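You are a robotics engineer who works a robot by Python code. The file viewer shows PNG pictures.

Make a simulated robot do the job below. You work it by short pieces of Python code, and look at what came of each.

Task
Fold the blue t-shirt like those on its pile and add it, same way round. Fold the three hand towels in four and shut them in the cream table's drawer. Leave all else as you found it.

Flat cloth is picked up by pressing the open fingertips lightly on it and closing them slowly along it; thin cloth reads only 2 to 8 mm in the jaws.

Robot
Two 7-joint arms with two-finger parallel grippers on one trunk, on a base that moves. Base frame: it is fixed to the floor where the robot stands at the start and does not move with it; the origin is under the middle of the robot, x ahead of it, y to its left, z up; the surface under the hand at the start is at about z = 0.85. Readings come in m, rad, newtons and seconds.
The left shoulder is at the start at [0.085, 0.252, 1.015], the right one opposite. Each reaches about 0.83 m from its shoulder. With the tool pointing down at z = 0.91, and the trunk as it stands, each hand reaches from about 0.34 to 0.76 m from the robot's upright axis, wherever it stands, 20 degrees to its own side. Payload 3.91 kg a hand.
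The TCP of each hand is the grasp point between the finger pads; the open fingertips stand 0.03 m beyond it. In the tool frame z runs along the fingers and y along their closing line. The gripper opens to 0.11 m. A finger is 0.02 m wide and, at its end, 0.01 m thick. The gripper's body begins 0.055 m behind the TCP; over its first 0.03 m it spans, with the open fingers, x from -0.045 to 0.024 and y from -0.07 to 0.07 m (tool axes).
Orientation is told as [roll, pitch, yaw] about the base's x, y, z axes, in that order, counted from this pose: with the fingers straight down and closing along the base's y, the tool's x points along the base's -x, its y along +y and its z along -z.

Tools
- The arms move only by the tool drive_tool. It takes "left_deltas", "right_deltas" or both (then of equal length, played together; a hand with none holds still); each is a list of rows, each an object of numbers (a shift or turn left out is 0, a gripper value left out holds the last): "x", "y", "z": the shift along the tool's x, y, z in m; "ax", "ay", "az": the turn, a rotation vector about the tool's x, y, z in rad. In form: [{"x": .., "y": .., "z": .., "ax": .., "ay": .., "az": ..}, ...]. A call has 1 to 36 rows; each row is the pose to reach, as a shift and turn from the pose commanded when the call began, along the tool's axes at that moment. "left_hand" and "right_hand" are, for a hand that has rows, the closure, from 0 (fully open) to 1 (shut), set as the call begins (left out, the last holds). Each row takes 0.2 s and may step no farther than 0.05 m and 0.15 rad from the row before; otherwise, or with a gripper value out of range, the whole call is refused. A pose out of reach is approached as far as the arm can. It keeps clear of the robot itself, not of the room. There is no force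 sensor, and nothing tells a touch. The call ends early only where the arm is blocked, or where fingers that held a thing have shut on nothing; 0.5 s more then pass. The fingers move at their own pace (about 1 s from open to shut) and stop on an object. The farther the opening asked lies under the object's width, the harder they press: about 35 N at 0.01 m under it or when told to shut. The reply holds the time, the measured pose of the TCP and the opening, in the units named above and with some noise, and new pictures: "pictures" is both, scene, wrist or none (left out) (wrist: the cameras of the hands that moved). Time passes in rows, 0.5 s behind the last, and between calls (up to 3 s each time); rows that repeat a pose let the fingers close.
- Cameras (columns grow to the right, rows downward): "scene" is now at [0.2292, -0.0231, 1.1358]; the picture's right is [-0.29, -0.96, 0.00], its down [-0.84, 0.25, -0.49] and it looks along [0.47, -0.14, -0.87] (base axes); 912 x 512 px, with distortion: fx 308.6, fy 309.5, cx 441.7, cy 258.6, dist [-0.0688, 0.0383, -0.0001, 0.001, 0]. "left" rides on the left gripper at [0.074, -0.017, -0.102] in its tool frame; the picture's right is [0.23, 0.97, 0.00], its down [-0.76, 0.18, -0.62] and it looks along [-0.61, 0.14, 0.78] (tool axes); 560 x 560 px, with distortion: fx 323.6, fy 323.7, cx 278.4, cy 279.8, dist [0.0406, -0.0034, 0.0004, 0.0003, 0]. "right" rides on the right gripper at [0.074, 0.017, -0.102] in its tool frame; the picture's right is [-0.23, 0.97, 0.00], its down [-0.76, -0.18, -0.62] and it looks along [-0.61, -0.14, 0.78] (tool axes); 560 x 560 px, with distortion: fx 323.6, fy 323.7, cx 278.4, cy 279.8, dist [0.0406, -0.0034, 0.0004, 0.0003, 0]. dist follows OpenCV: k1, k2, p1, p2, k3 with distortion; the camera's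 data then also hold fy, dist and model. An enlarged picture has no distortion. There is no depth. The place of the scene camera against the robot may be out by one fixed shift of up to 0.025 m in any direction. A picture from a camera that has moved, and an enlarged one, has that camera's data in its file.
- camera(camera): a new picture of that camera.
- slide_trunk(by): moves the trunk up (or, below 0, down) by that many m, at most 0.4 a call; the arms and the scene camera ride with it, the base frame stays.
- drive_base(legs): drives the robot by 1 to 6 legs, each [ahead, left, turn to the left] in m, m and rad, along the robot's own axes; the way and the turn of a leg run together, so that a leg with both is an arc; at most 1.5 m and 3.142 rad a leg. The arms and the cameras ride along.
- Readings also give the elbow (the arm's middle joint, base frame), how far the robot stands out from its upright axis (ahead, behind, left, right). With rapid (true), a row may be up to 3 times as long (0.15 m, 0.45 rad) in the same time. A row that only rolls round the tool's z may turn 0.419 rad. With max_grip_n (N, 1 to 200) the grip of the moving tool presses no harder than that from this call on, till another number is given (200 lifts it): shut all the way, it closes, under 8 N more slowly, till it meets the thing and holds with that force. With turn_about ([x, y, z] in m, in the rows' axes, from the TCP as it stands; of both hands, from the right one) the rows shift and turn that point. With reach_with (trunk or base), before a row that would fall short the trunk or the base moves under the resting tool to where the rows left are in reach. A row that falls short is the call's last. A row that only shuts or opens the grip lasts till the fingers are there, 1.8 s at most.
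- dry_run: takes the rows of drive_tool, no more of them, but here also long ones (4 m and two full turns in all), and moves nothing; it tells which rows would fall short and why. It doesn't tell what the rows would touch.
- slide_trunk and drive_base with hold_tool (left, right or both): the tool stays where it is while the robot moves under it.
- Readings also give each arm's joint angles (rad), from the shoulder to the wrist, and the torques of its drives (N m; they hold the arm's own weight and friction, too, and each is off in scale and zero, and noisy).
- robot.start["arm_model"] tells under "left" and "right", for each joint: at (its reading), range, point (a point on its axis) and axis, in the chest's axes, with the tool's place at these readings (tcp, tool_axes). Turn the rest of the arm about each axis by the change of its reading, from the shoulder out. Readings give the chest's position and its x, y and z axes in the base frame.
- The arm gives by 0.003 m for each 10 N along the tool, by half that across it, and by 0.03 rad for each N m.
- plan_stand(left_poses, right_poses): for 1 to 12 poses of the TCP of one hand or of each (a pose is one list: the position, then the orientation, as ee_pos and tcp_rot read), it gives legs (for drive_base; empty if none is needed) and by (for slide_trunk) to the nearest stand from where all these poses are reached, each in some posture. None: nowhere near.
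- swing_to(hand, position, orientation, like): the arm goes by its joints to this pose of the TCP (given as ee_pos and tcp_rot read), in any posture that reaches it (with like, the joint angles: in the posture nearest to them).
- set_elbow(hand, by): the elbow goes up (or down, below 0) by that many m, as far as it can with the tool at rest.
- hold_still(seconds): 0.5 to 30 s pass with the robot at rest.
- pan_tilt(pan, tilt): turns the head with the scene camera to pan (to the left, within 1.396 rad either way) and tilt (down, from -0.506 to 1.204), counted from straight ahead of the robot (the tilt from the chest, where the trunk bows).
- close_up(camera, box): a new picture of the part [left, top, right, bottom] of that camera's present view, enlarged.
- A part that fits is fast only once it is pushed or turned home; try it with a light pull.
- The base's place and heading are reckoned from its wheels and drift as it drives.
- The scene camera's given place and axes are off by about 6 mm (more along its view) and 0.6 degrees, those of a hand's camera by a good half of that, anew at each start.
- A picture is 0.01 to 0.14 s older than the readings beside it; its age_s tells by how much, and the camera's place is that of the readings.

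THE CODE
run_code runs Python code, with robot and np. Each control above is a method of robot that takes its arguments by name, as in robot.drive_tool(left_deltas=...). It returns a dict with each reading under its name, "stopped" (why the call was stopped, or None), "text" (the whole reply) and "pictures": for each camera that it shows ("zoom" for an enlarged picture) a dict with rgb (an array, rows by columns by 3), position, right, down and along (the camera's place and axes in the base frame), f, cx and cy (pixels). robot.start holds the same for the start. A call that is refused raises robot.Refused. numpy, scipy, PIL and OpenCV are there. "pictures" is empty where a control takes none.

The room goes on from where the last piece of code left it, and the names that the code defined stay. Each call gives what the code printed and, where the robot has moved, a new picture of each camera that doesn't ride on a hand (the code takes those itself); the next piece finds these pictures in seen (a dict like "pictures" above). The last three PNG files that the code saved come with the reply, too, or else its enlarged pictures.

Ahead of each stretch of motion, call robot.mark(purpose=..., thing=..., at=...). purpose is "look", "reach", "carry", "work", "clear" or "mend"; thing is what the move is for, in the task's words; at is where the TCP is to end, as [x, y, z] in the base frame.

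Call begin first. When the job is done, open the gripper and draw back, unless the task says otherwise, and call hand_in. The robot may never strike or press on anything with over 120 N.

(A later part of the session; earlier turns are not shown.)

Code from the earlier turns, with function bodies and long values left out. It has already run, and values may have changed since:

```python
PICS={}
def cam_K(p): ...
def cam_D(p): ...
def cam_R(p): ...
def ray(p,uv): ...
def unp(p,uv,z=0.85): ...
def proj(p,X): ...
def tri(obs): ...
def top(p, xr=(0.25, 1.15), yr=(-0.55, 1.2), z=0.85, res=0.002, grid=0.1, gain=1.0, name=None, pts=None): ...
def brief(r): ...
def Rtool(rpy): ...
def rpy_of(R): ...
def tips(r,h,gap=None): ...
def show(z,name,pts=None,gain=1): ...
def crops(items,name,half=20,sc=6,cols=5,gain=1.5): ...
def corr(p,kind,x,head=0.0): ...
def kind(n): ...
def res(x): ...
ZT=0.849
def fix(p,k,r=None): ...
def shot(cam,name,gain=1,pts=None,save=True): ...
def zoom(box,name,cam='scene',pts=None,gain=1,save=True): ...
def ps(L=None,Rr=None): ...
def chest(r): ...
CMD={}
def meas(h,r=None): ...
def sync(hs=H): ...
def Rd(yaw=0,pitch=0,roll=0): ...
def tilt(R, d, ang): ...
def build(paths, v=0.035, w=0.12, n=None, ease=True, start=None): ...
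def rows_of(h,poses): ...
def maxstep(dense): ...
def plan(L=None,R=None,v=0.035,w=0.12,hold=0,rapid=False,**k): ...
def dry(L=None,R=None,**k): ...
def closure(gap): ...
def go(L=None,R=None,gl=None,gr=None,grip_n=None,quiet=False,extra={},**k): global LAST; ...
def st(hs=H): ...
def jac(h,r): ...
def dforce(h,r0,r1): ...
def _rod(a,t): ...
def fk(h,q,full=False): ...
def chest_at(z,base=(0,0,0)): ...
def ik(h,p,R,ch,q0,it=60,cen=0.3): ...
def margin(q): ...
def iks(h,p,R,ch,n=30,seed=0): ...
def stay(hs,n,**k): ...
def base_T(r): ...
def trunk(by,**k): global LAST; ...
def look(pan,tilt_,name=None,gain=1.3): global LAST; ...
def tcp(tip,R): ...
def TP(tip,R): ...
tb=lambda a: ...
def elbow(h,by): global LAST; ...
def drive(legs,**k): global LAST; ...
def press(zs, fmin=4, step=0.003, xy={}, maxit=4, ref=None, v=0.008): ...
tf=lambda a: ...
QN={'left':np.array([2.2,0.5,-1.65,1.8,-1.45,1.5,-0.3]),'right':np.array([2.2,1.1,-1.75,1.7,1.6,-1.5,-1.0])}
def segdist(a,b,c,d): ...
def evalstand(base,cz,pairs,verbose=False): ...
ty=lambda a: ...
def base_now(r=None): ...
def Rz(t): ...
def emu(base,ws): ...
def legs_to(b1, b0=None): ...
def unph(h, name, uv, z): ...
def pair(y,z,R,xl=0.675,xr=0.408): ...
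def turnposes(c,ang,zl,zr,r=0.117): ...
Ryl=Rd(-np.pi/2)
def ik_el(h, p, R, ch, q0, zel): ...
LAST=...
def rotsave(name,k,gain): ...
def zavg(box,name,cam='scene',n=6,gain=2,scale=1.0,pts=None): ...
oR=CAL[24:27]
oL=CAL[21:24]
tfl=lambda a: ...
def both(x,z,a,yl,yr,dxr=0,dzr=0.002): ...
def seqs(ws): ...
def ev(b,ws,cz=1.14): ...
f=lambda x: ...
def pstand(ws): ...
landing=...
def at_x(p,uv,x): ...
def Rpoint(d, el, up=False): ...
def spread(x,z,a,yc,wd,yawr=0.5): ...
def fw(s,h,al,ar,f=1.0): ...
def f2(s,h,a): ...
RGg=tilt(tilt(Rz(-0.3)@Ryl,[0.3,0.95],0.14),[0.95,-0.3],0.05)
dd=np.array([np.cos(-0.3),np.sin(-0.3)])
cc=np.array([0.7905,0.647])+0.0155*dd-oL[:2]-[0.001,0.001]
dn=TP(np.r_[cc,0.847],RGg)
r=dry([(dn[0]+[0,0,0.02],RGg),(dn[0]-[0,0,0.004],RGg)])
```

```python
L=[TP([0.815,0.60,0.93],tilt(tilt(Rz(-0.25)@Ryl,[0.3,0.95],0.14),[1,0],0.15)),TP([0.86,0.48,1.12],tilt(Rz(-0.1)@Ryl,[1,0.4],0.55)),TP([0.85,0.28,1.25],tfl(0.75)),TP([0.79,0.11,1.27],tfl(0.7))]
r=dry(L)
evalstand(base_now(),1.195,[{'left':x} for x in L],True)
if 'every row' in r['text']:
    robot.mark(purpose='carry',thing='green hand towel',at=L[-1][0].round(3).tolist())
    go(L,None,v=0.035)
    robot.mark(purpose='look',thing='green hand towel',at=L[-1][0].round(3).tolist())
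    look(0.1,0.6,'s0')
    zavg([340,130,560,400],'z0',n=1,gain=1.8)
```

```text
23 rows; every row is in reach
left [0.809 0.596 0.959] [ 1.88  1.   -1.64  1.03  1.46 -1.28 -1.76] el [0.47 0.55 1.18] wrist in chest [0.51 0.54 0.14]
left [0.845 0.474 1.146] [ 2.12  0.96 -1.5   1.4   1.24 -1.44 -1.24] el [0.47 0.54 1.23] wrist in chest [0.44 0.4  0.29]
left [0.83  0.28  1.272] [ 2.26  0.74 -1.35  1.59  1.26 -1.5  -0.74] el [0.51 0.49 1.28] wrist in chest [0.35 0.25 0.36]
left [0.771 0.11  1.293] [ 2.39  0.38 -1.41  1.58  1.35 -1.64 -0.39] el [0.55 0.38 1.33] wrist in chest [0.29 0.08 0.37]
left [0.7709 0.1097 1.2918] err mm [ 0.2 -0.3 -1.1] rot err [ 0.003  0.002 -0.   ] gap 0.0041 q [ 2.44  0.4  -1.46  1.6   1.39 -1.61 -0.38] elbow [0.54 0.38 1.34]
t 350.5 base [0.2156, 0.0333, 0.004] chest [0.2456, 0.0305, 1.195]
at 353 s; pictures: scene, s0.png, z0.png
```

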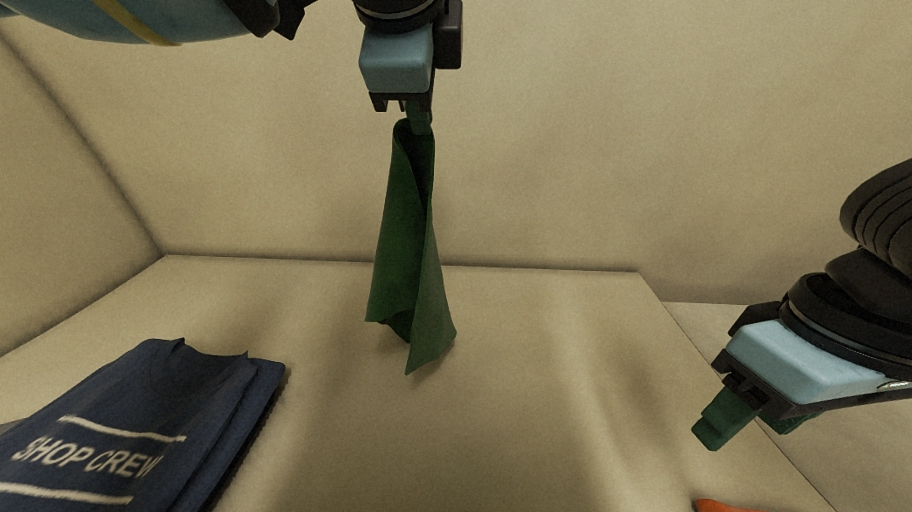

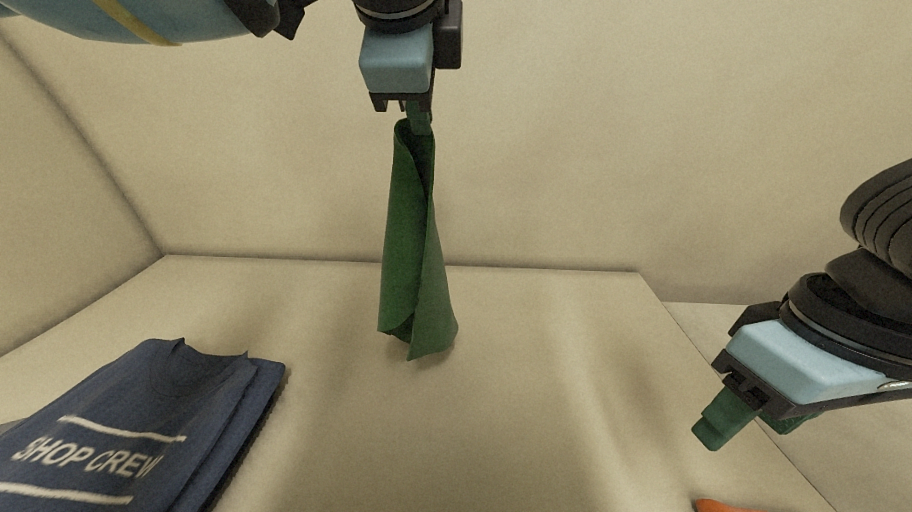

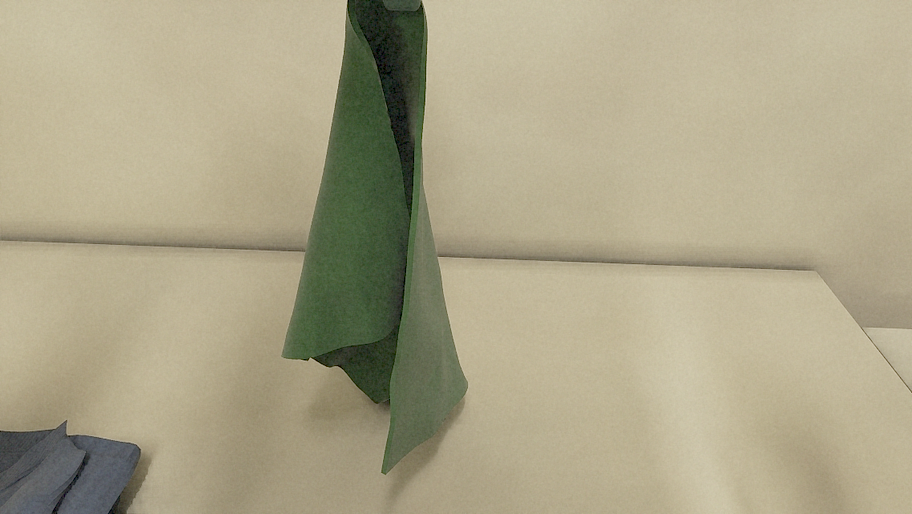

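```python
zavg([350,200,500,400],'z0',n=1,gain=1.8)
shot('left','l0',gain=1.7)
shot('right','r0',gain=1.7);
```

```text
at 356 s; pictures: z0.png, l0.png, r0.png
```

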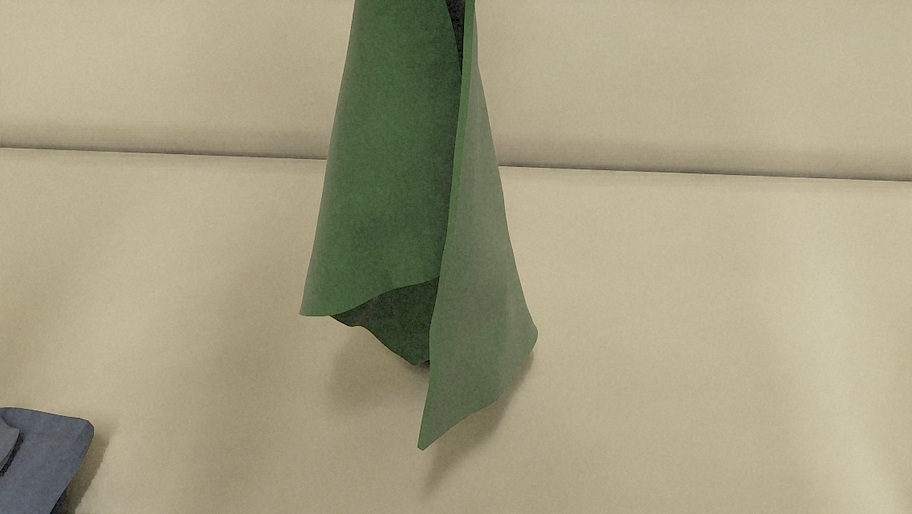

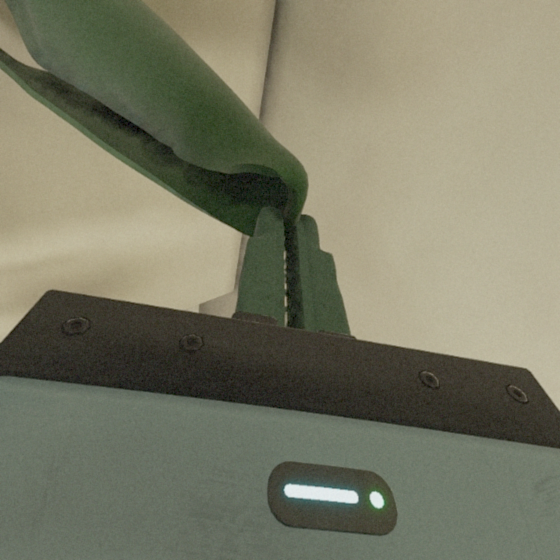

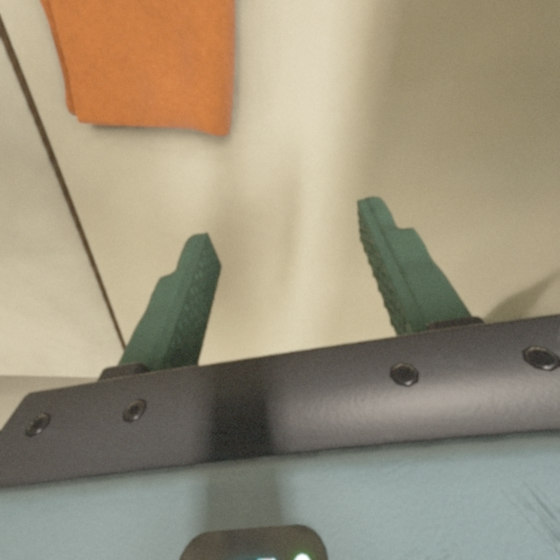

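```python
A=tips(LAST,'left').mean(0)+oL; Z=PICS['z0']; o=np.array(Z['position']); print(A,o)
def onsphere(uv,Ld,Z=Z,A=A):
    o=np.array(Z['position']); d=ray(Z,uv)[0]; d=d/np.linalg.norm(d); b=d@(A-o); D=b*b-((A-o)@(A-o)-Ld*Ld)
    return (o+d*(b-np.sqrt(D))).round(3),(o+d*(b+np.sqrt(D))).round(3)
for Ld in (0.335,0.35,0.36): print(Ld,onsphere((421,449),Ld))
for Ld in (0.35,0.36,0.375): print('side',Ld,onsphere((537,335),Ld))
print('low',unp(Z,(415,366),ZT))
b=base_now()
for yawL in (0,0.3,0.6):
  for lean in (0.7,1.0):
    w=TP([0.80,0.02,1.38],Rz(yawL)@tfl(lean))
    print(yawL,lean,evalstand(b,1.195,[{'left':w}],True)[0])
```

```text
[0.7917 0.1082 1.2726] [0.4272 0.0501 1.3426]
0.335 (array([0.461, 0.059, 1.293]), array([0.689, 0.12 , 0.954]))
0.35 (array([0.448, 0.056, 1.312]), array([0.702, 0.124, 0.935]))
0.36 (array([0.44 , 0.053, 1.324]), array([0.71 , 0.126, 0.922]))
side 0.35 (array([0.449, 0.051, 1.318]), array([0.805, 0.061, 0.926]))
side 0.36 (array([0.441, 0.051, 1.328]), array([0.814, 0.062, 0.916]))
side 0.375 (array([0.428, 0.05 , 1.342]), array([0.827, 0.062, 0.902]))
low [0.8325 0.1577 0.849 ]
left [0.781 0.02  1.403] [ 2.58 -0.02 -1.39  0.94  1.42 -1.69 -0.63] el [0.52 0.25 1.39] wrist in chest [ 0.26 -0.01  0.48]
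0 0.7 0.3193079723109671
left [0.775 0.02  1.396] [ 2.53  0.11 -1.39  1.34  1.15 -1.6  -0.39] el [0.53 0.29 1.38] wrist in chest [ 0.24 -0.01  0.42]
0 1.0 0.4090783110219953
left [0.782 0.014 1.403] [ 2.63 -0.18 -1.48  0.71  1.39 -1.79 -0.47] el [0.51 0.2  1.4 ] wrist in chest [ 0.27 -0.06  0.48]
0.3 0.7 0.21751153707902282
left [0.776 0.013 1.396] [ 2.61 -0.05 -1.51  1.12  1.17 -1.74 -0.23] el [0.52 0.24 1.4 ] wrist in chest [ 0.25 -0.07  0.42]
0.3 1.0 0.2669569252672488
left fail [0.784  0.0091 1.4029] 0.07286631157054466 [ 2.64 -0.38 -1.54  0.2   1.3  -1.88 -0.48]
0.6 0.7 -1
left [0.779 0.006 1.396] [ 2.63 -0.28 -1.62  0.75  1.17 -1.86 -0.19] el [0.5  0.16 1.39] wrist in chest [ 0.27 -0.12  0.43]
0.6 1.0 0.11808286248072308
at 356 s; pictures: none, as the robot has not moved
```

```python
QN['right']=np.array(LAST['right_joint angles']); QN['left']=np.array(LAST['left_joint angles'])
print(robot.start['arm_model']['right'].keys() if isinstance(robot.start['arm_model']['right'],dict) else '')
try: print([j['range'] for j in robot.start['arm_model']['right']['joints']])
except Exception as e: print(e)
wl=TP([0.85,0.04,1.375],Rz(0.42)@tfl(1.0))
for d,dip in (([1,0],0.2),([1,0.15],0.2),([1,-0.2],0.2)):
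    Rg=Rpoint(d,dip); pre=TP(np.array([0.76,0.015,1.065])-0.075*Rg[:,2],Rg); gr_=TP(np.array([0.76,0.015,1.065])+0.02*Rg[:,2],Rg)
    print(evalstand(b,1.195,[{'left':wl,'right':(np.array([0.63,-0.15,1.09]),Rpoint([1,0.3],0.9))},{'left':wl,'right':pre},{'left':wl,'right':gr_}],True)[:2])
```

```text
dict_keys(['at', 'range', 'point', 'axis', 'slides', 'tcp', 'tool_axes'])
'joints'
left [0.827 0.03  1.391] [ 2.56 -0.15 -1.56  0.83  1.1  -1.7  -0.32] el [0.52 0.2  1.38] wrist in chest [ 0.3  -0.07  0.43]
right [ 0.63 -0.15  1.09] [ 2.1   1.02 -1.54  2.49  1.13 -1.36  1.24] el [ 0.46 -0.49  1.22] wrist in chest [ 0.24 -0.22  0.14]
left [0.827 0.03  1.391] [ 2.54 -0.16 -1.53  0.83  1.06 -1.71 -0.33] el [0.53 0.2  1.37] wrist in chest [ 0.3  -0.07  0.43]
right fail [0.6571 0.015  1.0859] 0.016365835646761348 [ 1.96  0.21 -1.82  2.29  0.18 -1.99  1.9 ]
(-1, 0)
left [0.827 0.03  1.391] [ 2.56 -0.15 -1.56  0.83  1.1  -1.7  -0.32] el [0.52 0.2  1.38] wrist in chest [ 0.3  -0.07  0.43]
right [ 0.63 -0.15  1.09] [ 2.1   1.02 -1.54  2.49  1.13 -1.36  1.24] el [ 0.46 -0.49  1.22] wrist in chest [ 0.24 -0.22  0.14]
left [0.827 0.03  1.391] [ 2.54 -0.16 -1.53  0.83  1.06 -1.71 -0.33] el [0.53 0.2  1.37] wrist in chest [ 0.3  -0.07  0.43]
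right [ 0.658 -0.     1.086] [ 1.82  0.39 -1.72  2.39  0.01 -1.84  1.68] el [ 0.58 -0.32  1.15] wrist in chest [ 0.24 -0.06  0.01]
left [0.827 0.03  1.391] [ 2.54 -0.16 -1.51  0.83  1.05 -1.72 -0.33] el [0.53 0.2  1.37] wrist in chest [ 0.3  -0.07  0.43]
right [0.75  0.014 1.067] [ 1.7   0.41 -1.61  2.08 -0.05 -1.53  1.57] el [ 0.57 -0.32  1.11] wrist in chest [ 0.33 -0.05  0.03]
(np.float64(0.022188193956888203), np.float64(0.3228999093743838))
left [0.827 0.03  1.391] [ 2.56 -0.15 -1.56  0.83  1.1  -1.7  -0.32] el [0.52 0.2  1.38] wrist in chest [ 0.3  -0.07  0.43]
right [ 0.63 -0.15  1.09] [ 2.1   1.02 -1.54  2.49  1.13 -1.36  1.24] el [ 0.46 -0.49  1.22] wrist in chest [ 0.24 -0.22  0.14]
left [0.827 0.03  1.391] [ 2.54 -0.16 -1.53  0.83  1.06 -1.71 -0.33] el [0.53 0.2  1.37] wrist in chest [ 0.3  -0.07  0.43]
right fail [0.6591 0.0352 1.0859] 0.005932321501451558 [ 2.3  -0.07 -2.03  2.12  0.7  -1.99  2.37]
(-1, 0)
at 356 s; pictures: none, as the robot has not moved
```

```python
res=[]
for x in (0.80,0.85,0.9):
 for y in (0.1,0.18,0.26):
  for yw in (0.5,0.7,0.9):
   for lean in (0.8,1.1):
    wl=TP([x,y,1.365],Rz(yw)@tfl(lean))
    B=np.array([x,y,1.365])+Rz(yw)@np.array([-0.085,0.014,-0.315])
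    a=yw-0.42; Rg=Rpoint([np.cos(a),np.sin(a)],0.2)
    w,dm,info=evalstand(b,1.195,[{'left':wl,'right':(np.array([0.63,-0.12,1.09]),Rpoint([1,0.5],0.9))},{'left':wl,'right':TP(B-0.07*Rg[:,2],Rg)},{'left':wl,'right':TP(B+0.02*Rg[:,2],Rg)}])
    if w>0: res.append((round(w,2),round(dm,2),x,y,yw,lean,round(min(i[2][0] for i in info),2)))
res.sort(reverse=True); print(*res[:12],sep='\n')
```

```text
(np.float64(0.05), np.float64(0.34), 0.85, 0.18, 0.9, 0.8, np.float64(0.25))
(np.float64(0.05), np.float64(0.34), 0.8, 0.1, 0.7, 0.8, np.float64(0.23))
(np.float64(0.05), np.float64(0.33), 0.85, 0.26, 0.9, 1.1, np.float64(0.25))
(np.float64(0.05), np.float64(0.33), 0.85, 0.18, 0.9, 1.1, np.float64(0.25))
(np.float64(0.05), np.float64(0.32), 0.85, 0.26, 0.9, 0.8, np.float64(0.25))
(np.float64(0.05), np.float64(0.32), 0.85, 0.1, 0.7, 1.1, np.float64(0.25))
(np.float64(0.05), np.float64(0.31), 0.9, 0.26, 0.9, 1.1, np.float64(0.25))
(np.float64(0.05), np.float64(0.31), 0.85, 0.18, 0.7, 1.1, np.float64(0.25))
(np.float64(0.05), np.float64(0.31), 0.85, 0.18, 0.7, 0.8, np.float64(0.25))
(np.float64(0.05), np.float64(0.31), 0.85, 0.1, 0.7, 0.8, np.float64(0.25))
(np.float64(0.05), np.float64(0.31), 0.8, 0.26, 0.9, 1.1, np.float64(0.25))
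(np.float64(0.05), np.float64(0.31), 0.8, 0.26, 0.9, 0.8, np.float64(0.25))
at 356 s; pictures: none, as the robot has not moved
```

```python
yw=0.8; At=np.array([0.865,0.22,1.365]); wl=TP(At,Rz(yw)@tfl(1.0))
B=At+Rz(yw)@np.array([-0.085,0.014,-0.315]); a=yw-0.38; Rg=Rpoint([np.cos(a),np.sin(a)],0.2); print(B)
L=[TP([0.825,0.16,1.335],Rz(0.35)@tfl(0.85)),wl]
R=[(np.array([0.66,-0.07,1.08]),Rpoint([1,0.5],0.85)),TP(B-0.09*Rg[:,2],Rg)]
r=dry(L,R)
if 'every row' in r['text']:
    robot.mark(purpose='reach',thing='green hand towel',at=R[-1][0].round(3).tolist())
    go(L,R,gr=0.06,grip_n=200,v=0.025)
    shot('scene','s0',gain=1.5,save=False)
```

```text
[0.7957 0.1688 1.05  ]
14 rows; every row is in reach
left [0.8478 0.2013 1.3803] err mm [ 0.4 -0.6 -0.9] rot err [ 0.005 -0.002 -0.002] gap 0.0038 q [ 2.57  0.14 -1.72  1.01  1.09 -1.83 -0.18] elbow [0.54 0.3  1.38]
right [0.6871 0.121  1.0738] err mm [-1.3  0.2 -0. ] rot err [ 0.    -0.001  0.004] gap 0.06 q [ 1.87  0.18 -1.76  2.08  0.03 -1.48  1.7 ] elbow [ 0.6  -0.25  1.16]
t 359.7 base [0.2157, 0.0333, 0.004] chest [0.2453, 0.0304, 1.1958]
at 360 s; pictures: scene
```

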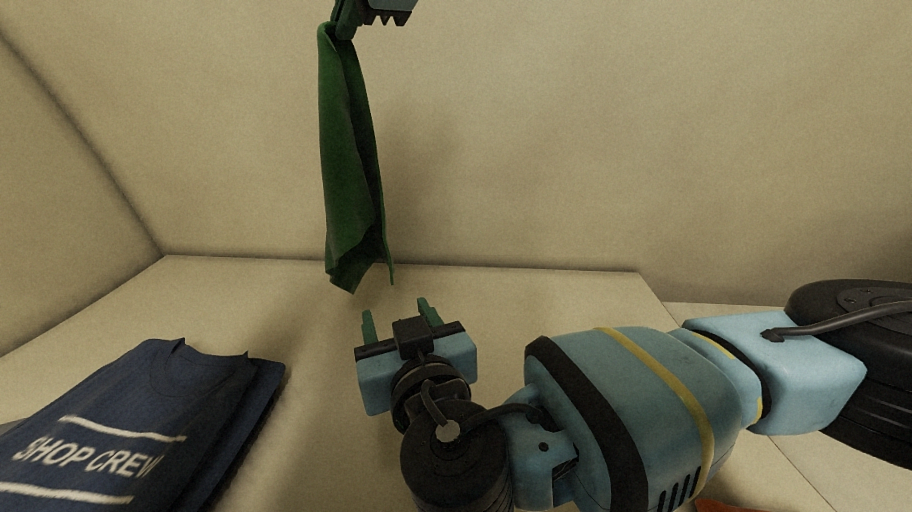

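```python
zavg([250,170,470,340],'z0',n=1,gain=1.8)
shot('right','r0',gain=1.7)
shot('left','l0',gain=1.7);
```

```text
at 363 s; pictures: z0.png, r0.png, l0.png
```

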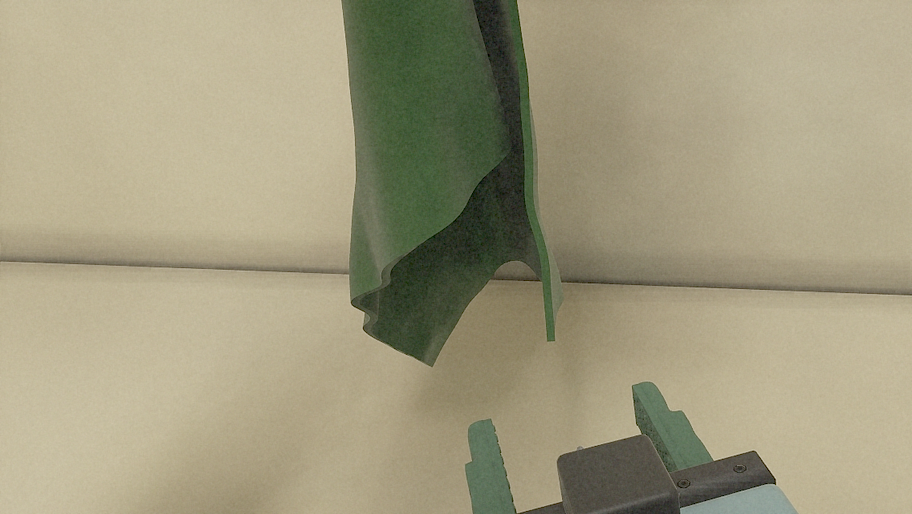

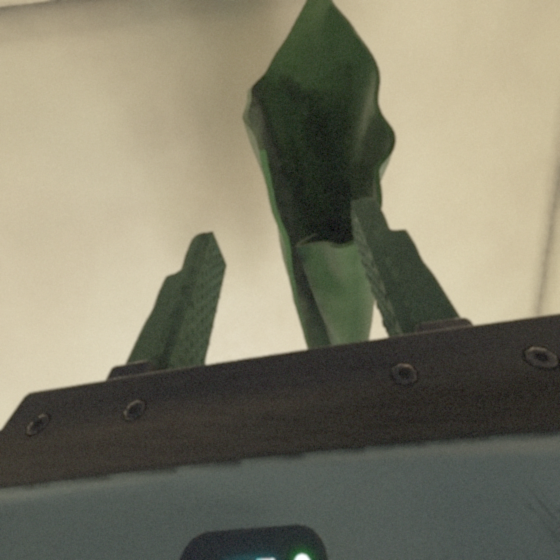

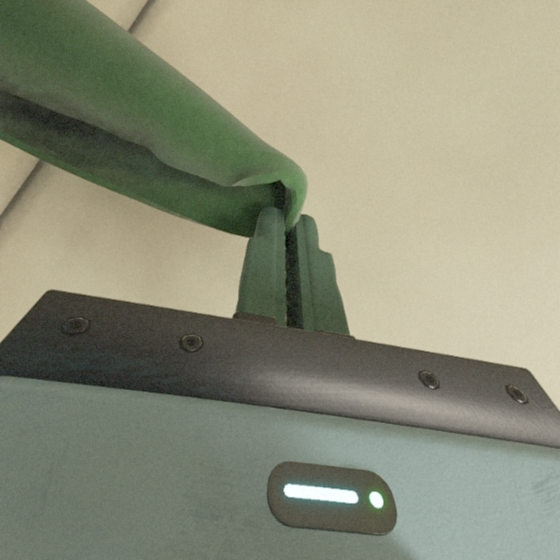

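```python
print(tri([(PICS['z0'],(551,341)),(PICS['r0'],(262,152))]))
zavg([320,210,450,310],'z1',n=1,gain=1.8)
zoom([190,60,400,270],'r1',cam='right',gain=2.0)
```

```text
(array([0.7965, 0.1648, 1.0352]), [0.005018013698897003, 0.005018013698897013])
at 365 s; pictures: z1.png, r1.png
```

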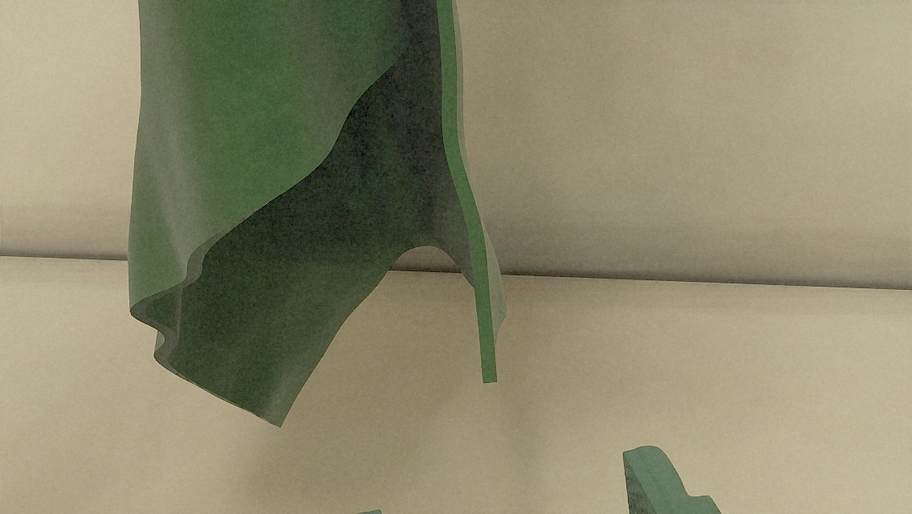

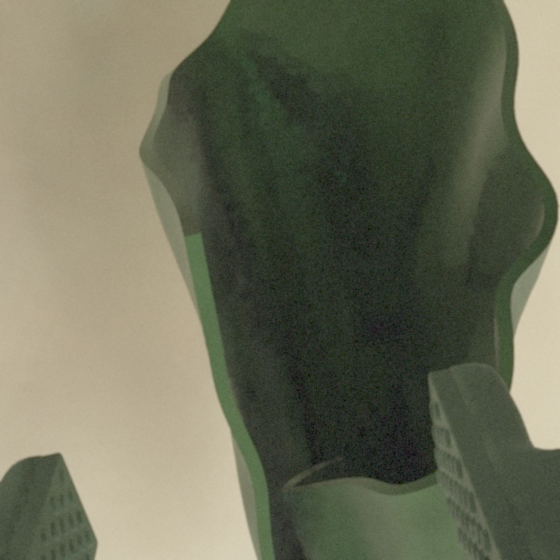

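```python
Bc,e=tri([(PICS['z1'],(489,382)),(PICS['r1'],(193,235))]); print(Bc,e)
B2,e=tri([(PICS['z1'],(504,315)),(PICS['r1'],(145,150))]); print(B2,e)
B3,e=tri([(PICS['z1'],(450,150)),(PICS['r1'],(225,400))]); print(B3,e)
A=tips(LAST,'left').mean(0)+oL; print(A,np.linalg.norm(A-Bc))
print(tips(LAST,'right').mean(0)+oR)
up_=(A-Bc)/np.linalg.norm(A-Bc); print(up_)
```

```text
[0.7956 0.164  1.0336] [0.004095828065277082, 0.004095828065277061]
[0.8581 0.1754 1.0118] [0.00440650700963574, 0.004406507009635845]
[0.844  0.1804 1.0874] [0.006931791217708166, 0.0069317912177081584]
[0.8666 0.2174 1.368 ] 0.34603063325778055
[0.7125 0.1349 1.0646]
[0.2055 0.1546 0.9664]
at 365 s; pictures: none, as the robot has not moved
```

```python
Rg=Rpoint([np.cos(0.3),np.sin(0.3)],0.28); dn_=Rg[:,2]; upv=-Rg[:,0]
tg=Bc+0.018*upv+0.022*dn_-oR+[0,0.002,0]
R=[TP(tg-0.055*dn_,Rg),TP(tg,Rg)]
r=dry(None,R)
if 'every row' in r['text']:
    robot.mark(purpose='reach',thing='green hand towel',at=R[-1][0].round(3).tolist())
    go(None,R,gr=0.042,v=0.02)
    zavg([320,210,450,310],'z1',n=1,gain=1.8)
    zoom([180,100,400,320],'r1',cam='right',gain=2.0)
```

```text
6 rows; every row is in reach
right [0.7928 0.1633 1.0553] err mm [-1.5 -0.1 -1. ] rot err [-0.003  0.004  0.006] gap 0.0418 q [ 1.86  0.01 -1.72  1.59  0.16 -1.26  1.63] elbow [ 0.6  -0.2   1.16]
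t 366.7 base [0.2156, 0.0333, 0.004] chest [0.2455, 0.0305, 1.195]
at 367 s; pictures: scene, z1.png, r1.png
```

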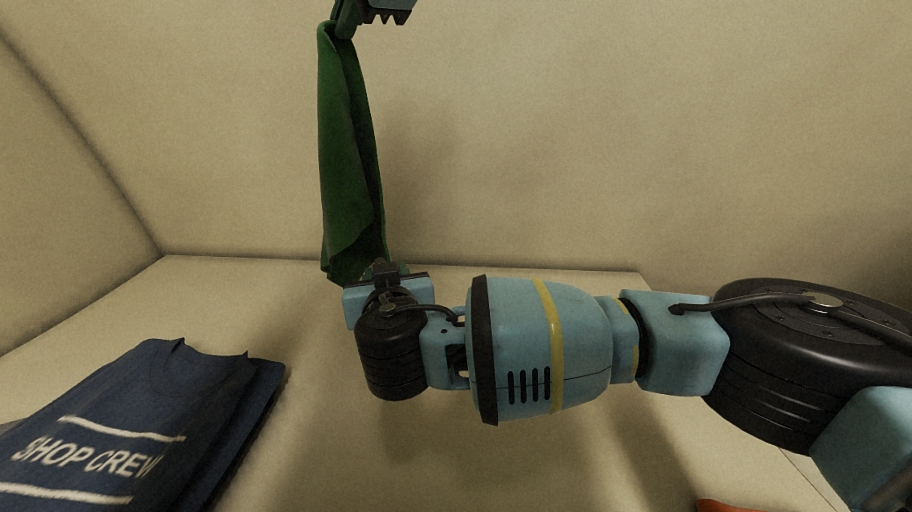

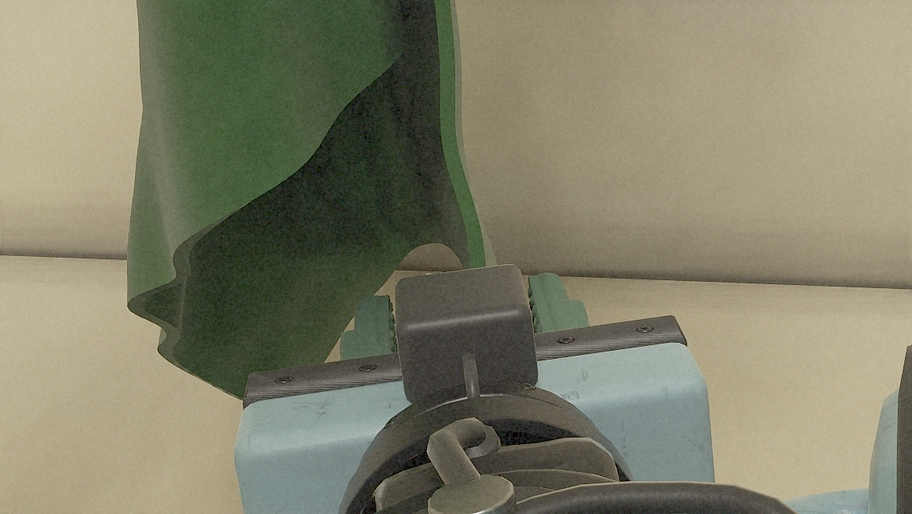

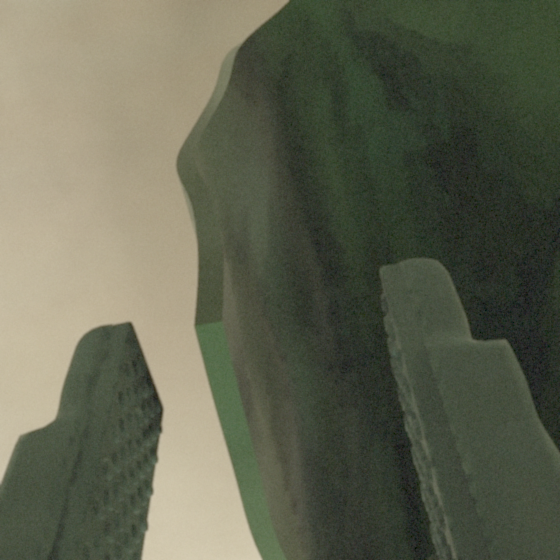

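```python
def totool(h,X):
    Rt=Rtool(LAST[h+'_tcp_rot']); return Rt.T@(X-np.array(LAST[h+'_ee_pos'])-(oL if h=='left' else oR))
X,e=tri([(PICS['r0'],(262,152)),(PICS['r1'],(208,323))]); print(X,e,totool('right',X))
print(totool('right',Bc))
o=totool('right',np.array(PICS['r1']['position'])); d=Rtool(LAST['right_tcp_rot']).T@ray(PICS['r1'],(208,323))[0]
for z in (0,0.01,0.02,0.03,0.04): print((o+d*(z-o[2])/d[2]).round(4))
print(proj(PICS['r1'],tips(LAST,'right')+oR).round())
```

```text
[0.8076 0.1629 1.0358] [0.00015096383932284045, 0.00015096383932274962] [ 0.0115 -0.0069  0.0187]
[ 0.0167 -0.0023  0.0087]
[ 0.0215 -0.0034  0.    ]
[ 0.0162 -0.0053  0.01  ]
[ 0.011  -0.0072  0.02  ]
[ 0.0057 -0.0091  0.03  ]
[ 0.0004 -0.0111  0.04  ]
[[379. 264.]
 [394. 366.]
 [441. 251.]
 [451. 356.]
 [135. 315.]
 [168. 409.]
 [ 79. 326.]
 [117. 418.]]
at 367 s; pictures: none, as the robot has not moved
```

```python
p_,R_=CMD['right']; q_=p_+R_@np.array([-0.002,-0.004,0.008])
robot.mark(purpose='reach',thing='green hand towel',at=q_.round(3).tolist())
go(None,[(q_,None)],n=2,hold=3,gr=0.0,grip_n=25,ease=False)
zoom([180,100,400,320],'r1',cam='right',gain=2.0)
print(np.linalg.norm(tips(LAST,'left').mean(0)+oL-tips(LAST,'right').mean(0)-oR))
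yc=0.04
def sp2(x,z,al,ar,yc,wd,sl=0.0,sr=0.0):
    return TP([x,yc+wd/2,z],tilt(tfl(al),[0,-1],sl)),TP([x,yc-wd/2,z],tilt(tf(ar),[0,1],sr))
ws=[(TP([0.83,0.23,1.29],Rz(0.35)@tfl(0.75)),TP([0.80,0.02,1.10],tilt(Rd(0.8),[1,0.3],0.95))),sp2(0.74,1.16,0.4,0.4,yc,0.30,0.3,0)]
L,R=seqs(ws); r=dry(L,R)
for w in ws: print(np.linalg.norm(w[0][0]+0.03*w[0][1][:,2]-w[1][0]-0.03*w[1][1][:,2]))
```

```text
right [0.8021 0.1617 1.0548] err mm [-1.3 -0.3 -1.2] rot err [-0.004  0.004  0.003] gap 0.0029 q [ 1.85  0.01 -1.71  1.56  0.17 -1.23  1.62] elbow [ 0.6  -0.2   1.16]
t 368.5 base [0.2156, 0.0334, 0.004] chest [0.2455, 0.0304, 1.195]
0.3299420047262721
16 rows; every row is in reach
0.2847806173179628
0.3
at 369 s; pictures: scene, r1.png
```

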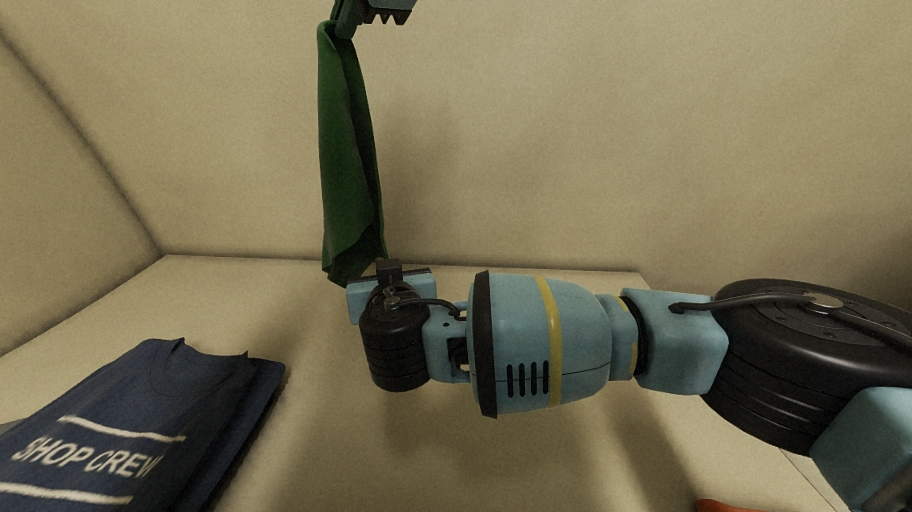

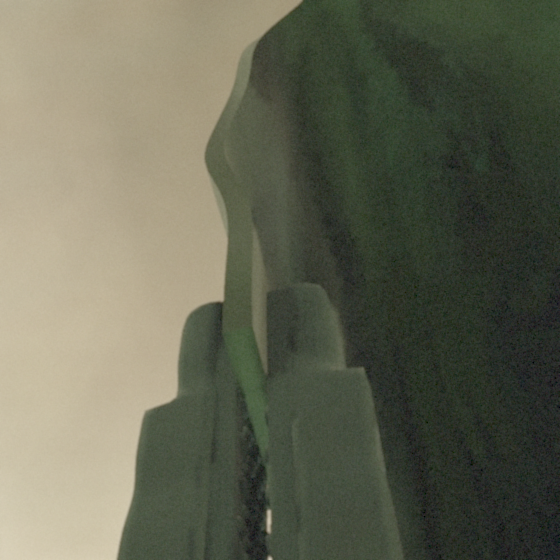

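```python
yc=0.0
ws=[(TP([0.82,0.21,1.29],Rz(0.2)@tilt(tfl(0.7),[0,-1],0.2)),TP([0.78,-0.01,1.10],tilt(Rd(0.8),[1,0.3],0.95))),sp2(0.68,1.16,0.3,0.3,yc,0.32,0.65,0.05)]
L,R=seqs(ws); r=dry(L,R)
d=plan(L,R,v=0.025); print(max(np.linalg.norm(a[0]+0.03*a[1][:,2]-c[0]-0.03*c[1][:,2]) for a,c in zip(d['left'],d['right'])))
if 'every row' in r['text']:
    robot.mark(purpose='work',thing='green hand towel',at=L[-1][0].round(3).tolist())
    go(L,R,v=0.025)
    shot('scene','s0',gain=1.6)
```

```text
17 rows; every row is in reach
0.32
left [0.6717 0.1775 1.182 ] err mm [ 0.6  0.2 -0.8] rot err [-0.003  0.004  0.002] gap 0.0035 q [ 2.07  0.97 -1.28  2.08  1.8  -1.18 -0.31] elbow [0.47 0.54 1.23]
right [ 0.6711 -0.1613  1.1888] err mm [-0.   0.1  0.2] rot err [0.003 0.005 0.002] gap 0.0032 q [ 2.55  0.81 -1.73  1.99  1.81 -1.5  -0.4 ] elbow [ 0.47 -0.44  1.33]
t 372.8 base [0.2156, 0.0333, 0.004] chest [0.2452, 0.0305, 1.1955]
at 373 s; pictures: scene, s0.png
```

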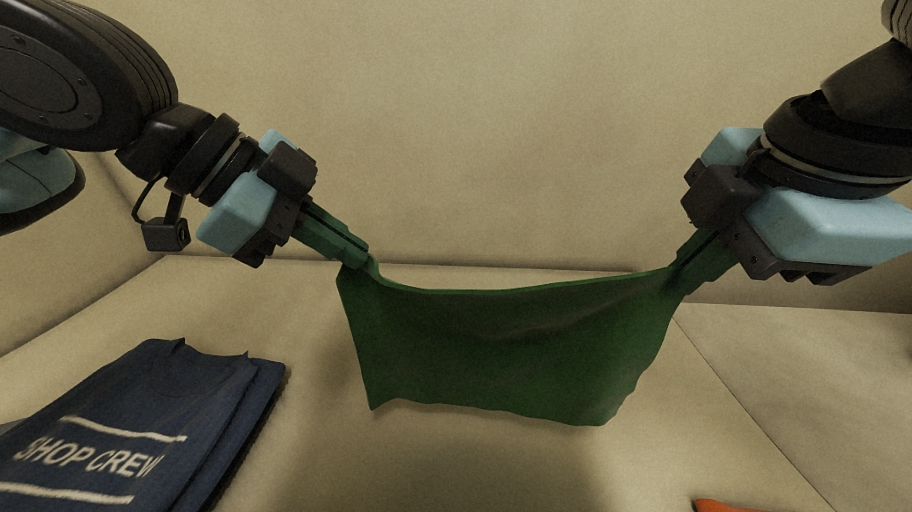

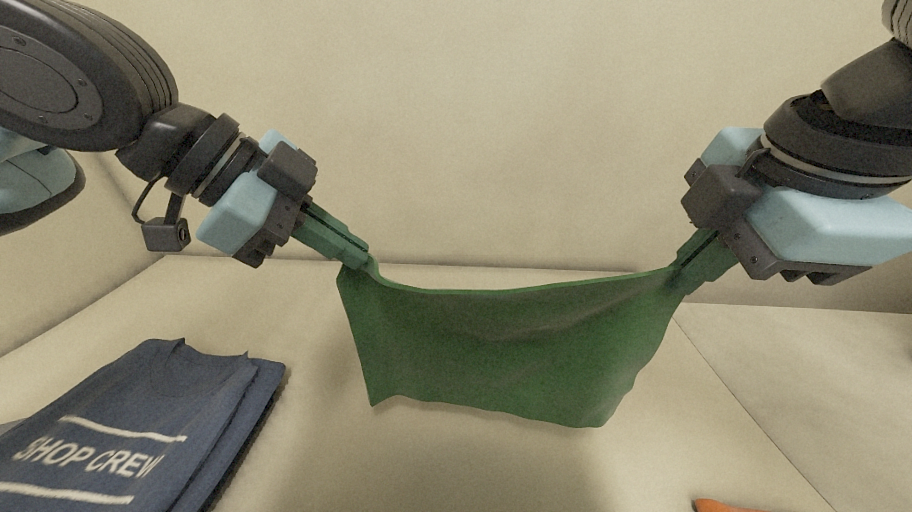

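```python
robot.mark(purpose='carry',thing='green hand towel',at=[0.32,0.145,1.18])
drive([legs_to((-0.135,0.0,0.0))])
yc=-0.035
ws=[sp2(0.325,1.085,0.2,0.2,yc,0.33,0.65,0.05),sp2(0.43,1.03,0.2,0.2,yc,0.333,0.65,0.05),sp2(0.585,0.965,0.25,0.25,yc,0.333,0.65,0.05)]
L,R=seqs(ws); r=dry(L,R)
shot('scene','s0',gain=1.6);
```

```text
left [0.3216 0.1477 1.1819] err mm [ 0.6  0.2 -0.8] rot err [-0.001  0.001 -0.005] gap 0.0035 q [ 2.07  0.97 -1.28  2.07  1.81 -1.18 -0.32] elbow [0.12 0.51 1.23]
right [ 0.3236 -0.1911  1.188 ] err mm [-0.   0.1  0.2] rot err [0.002 0.005 0.001] gap 0.0032 q [ 2.55  0.81 -1.73  1.99  1.81 -1.5  -0.39] elbow [ 0.13 -0.47  1.33]
t 376.2 base [-0.1326, -0.0051, 0.005] chest [-0.1034, -0.0019, 1.1955]
13 rows; every row is in reach
at 377 s; pictures: scene, s0.png
```

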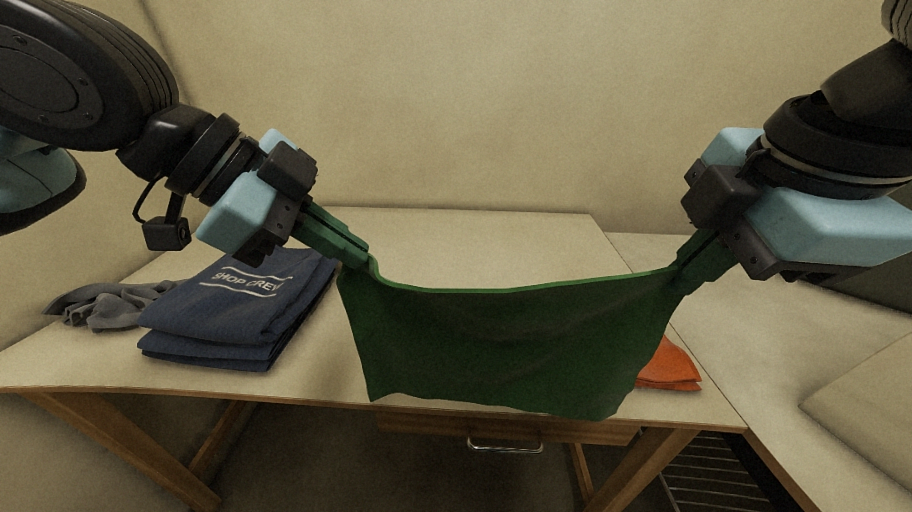

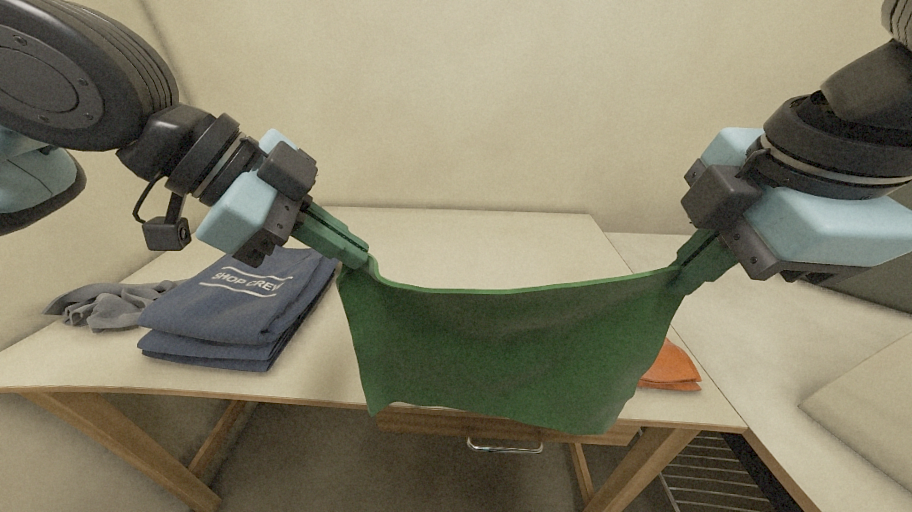

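```python
ws=[sp2(0.295,1.115,0.15,0.15,yc,0.328,0.65,0.05),sp2(0.33,1.06,0.15,0.15,yc,0.333,0.65,0.05),sp2(0.44,1.0,0.2,0.2,yc,0.333,0.65,0.05),sp2(0.595,0.96,0.25,0.25,yc,0.333,0.65,0.05)]
L,R=seqs(ws); r=dry(L,R)
if 'every row' in r['text']:
    robot.mark(purpose='work',thing='green hand towel',at=L[-1][0].round(3).tolist())
    go(L,R,v=0.025)
    z=zavg([370,260,640,430],'z0',n=2,gain=1.8)
    top(z,(0.33,0.75),(-0.30,0.22),z=ZT+0.004,res=0.0007,grid=0.05,name='t0');
```

```text
14 rows; every row is in reach
left [0.5872 0.1473 0.9822] err mm [-0.4 -1.8 -0.9] rot err [-0.001  0.005 -0.007] gap 0.0035 q [ 1.77  0.27 -1.28  0.56  1.86 -1.16 -1.35] elbow [0.24 0.31 1.14]
right [ 0.5857 -0.2021  0.9878] err mm [-1.9  0.9 -1.2] rot err [0.004 0.011 0.002] gap 0.0029 q [ 1.97  0.24 -1.77  0.64  1.7  -1.24 -1.17] elbow [ 0.25 -0.3   1.19]
t 383.4 base [-0.1328, -0.0051, 0.005] chest [-0.1046, -0.0018, 1.1962]
at 384 s; pictures: scene, z0.png, t0.png
```

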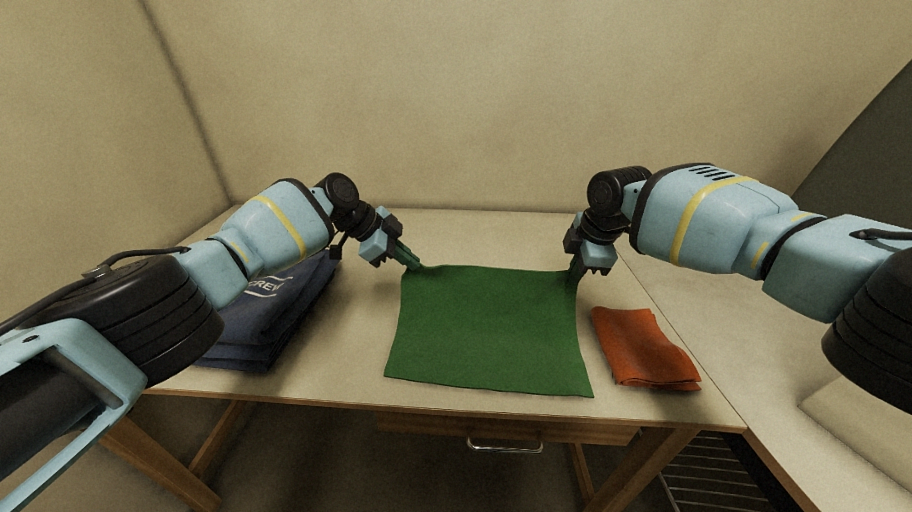

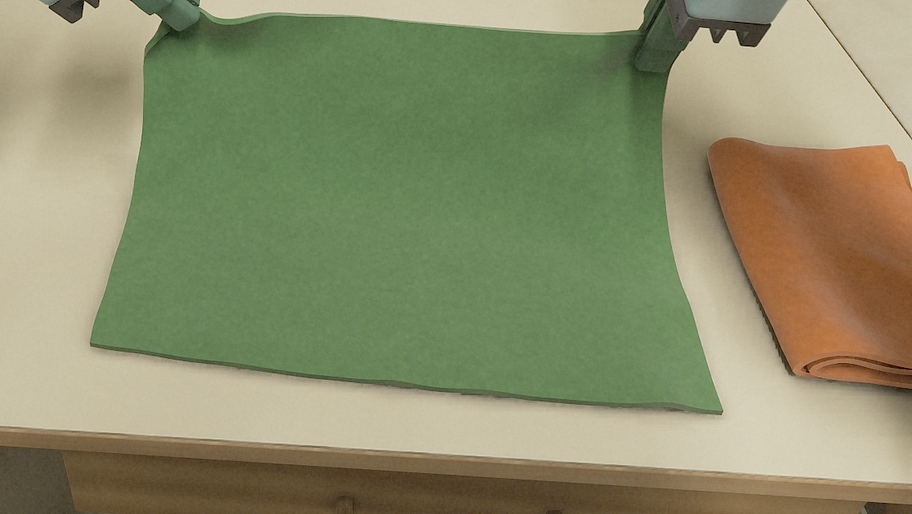

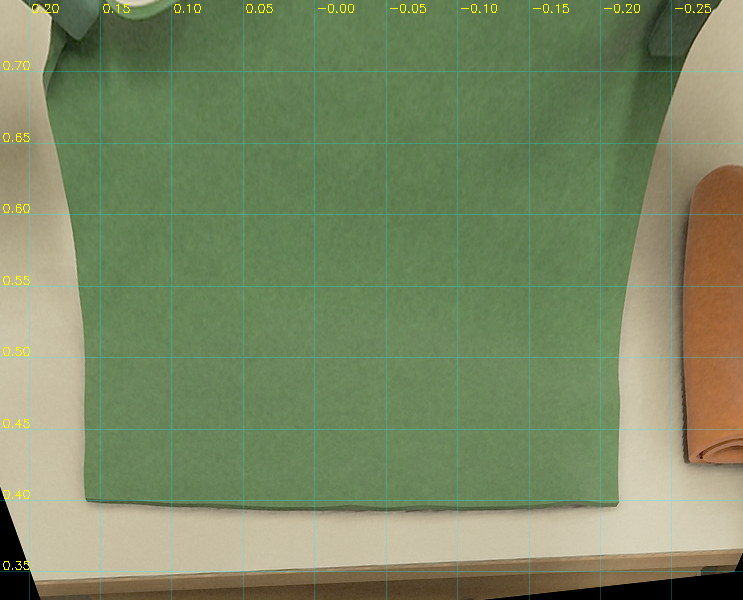

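```python
gl_=np.array([0.412,0.134])-oL[:2]; gr_=np.array([0.416,-0.198])-oR[:2]
def fw(s,h,a):
    return TP(np.r_[gl_+[s,0],ZT+h-oL[2]],tilt(tfl(a),[0,-1],0.65)),TP(np.r_[gr_+[s,0],ZT+h-oR[2]],tilt(tf(a),[0,1],0.05))
ws=[fw(0.115,0.105,0.3),fw(0.05,0.07,0.4),fw(0.003,0.021,0.5)]
L,R=seqs(ws); r=dry(L,R)
if 'every row' in r['text']:
    robot.mark(purpose='work',thing='green hand towel',at=L[-1][0].round(3).tolist())
    go(L,R,v=0.02)
    z=zavg([350,290,640,430],'z0',n=2,gain=1.8)
    shot('right','r0',gain=1.6)
    shot('left','l0',gain=1.6)
```

```text
9 rows; every row is in reach
left [0.3991 0.1507 0.8871] err mm [-0.3 -1.2 -0.1] rot err [-0.003  0.002 -0.007] gap 0.0035 q [ 1.5   0.88 -1.52  1.86  1.02 -0.59 -0.28] elbow [0.12 0.49 1.09]
right [ 0.4051 -0.2009  0.8998] err mm [-0.9  0.2  0.3] rot err [0.006 0.004 0.002] gap 0.0029 q [ 2.01  0.74 -2.05  1.91  0.94 -0.97 -0.11] elbow [ 0.18 -0.46  1.19]
t 387.6 base [-0.1327, -0.0051, 0.005] chest [-0.1046, -0.0019, 1.1964]
at 388 s; pictures: scene, z0.png, r0.png, l0.png
```

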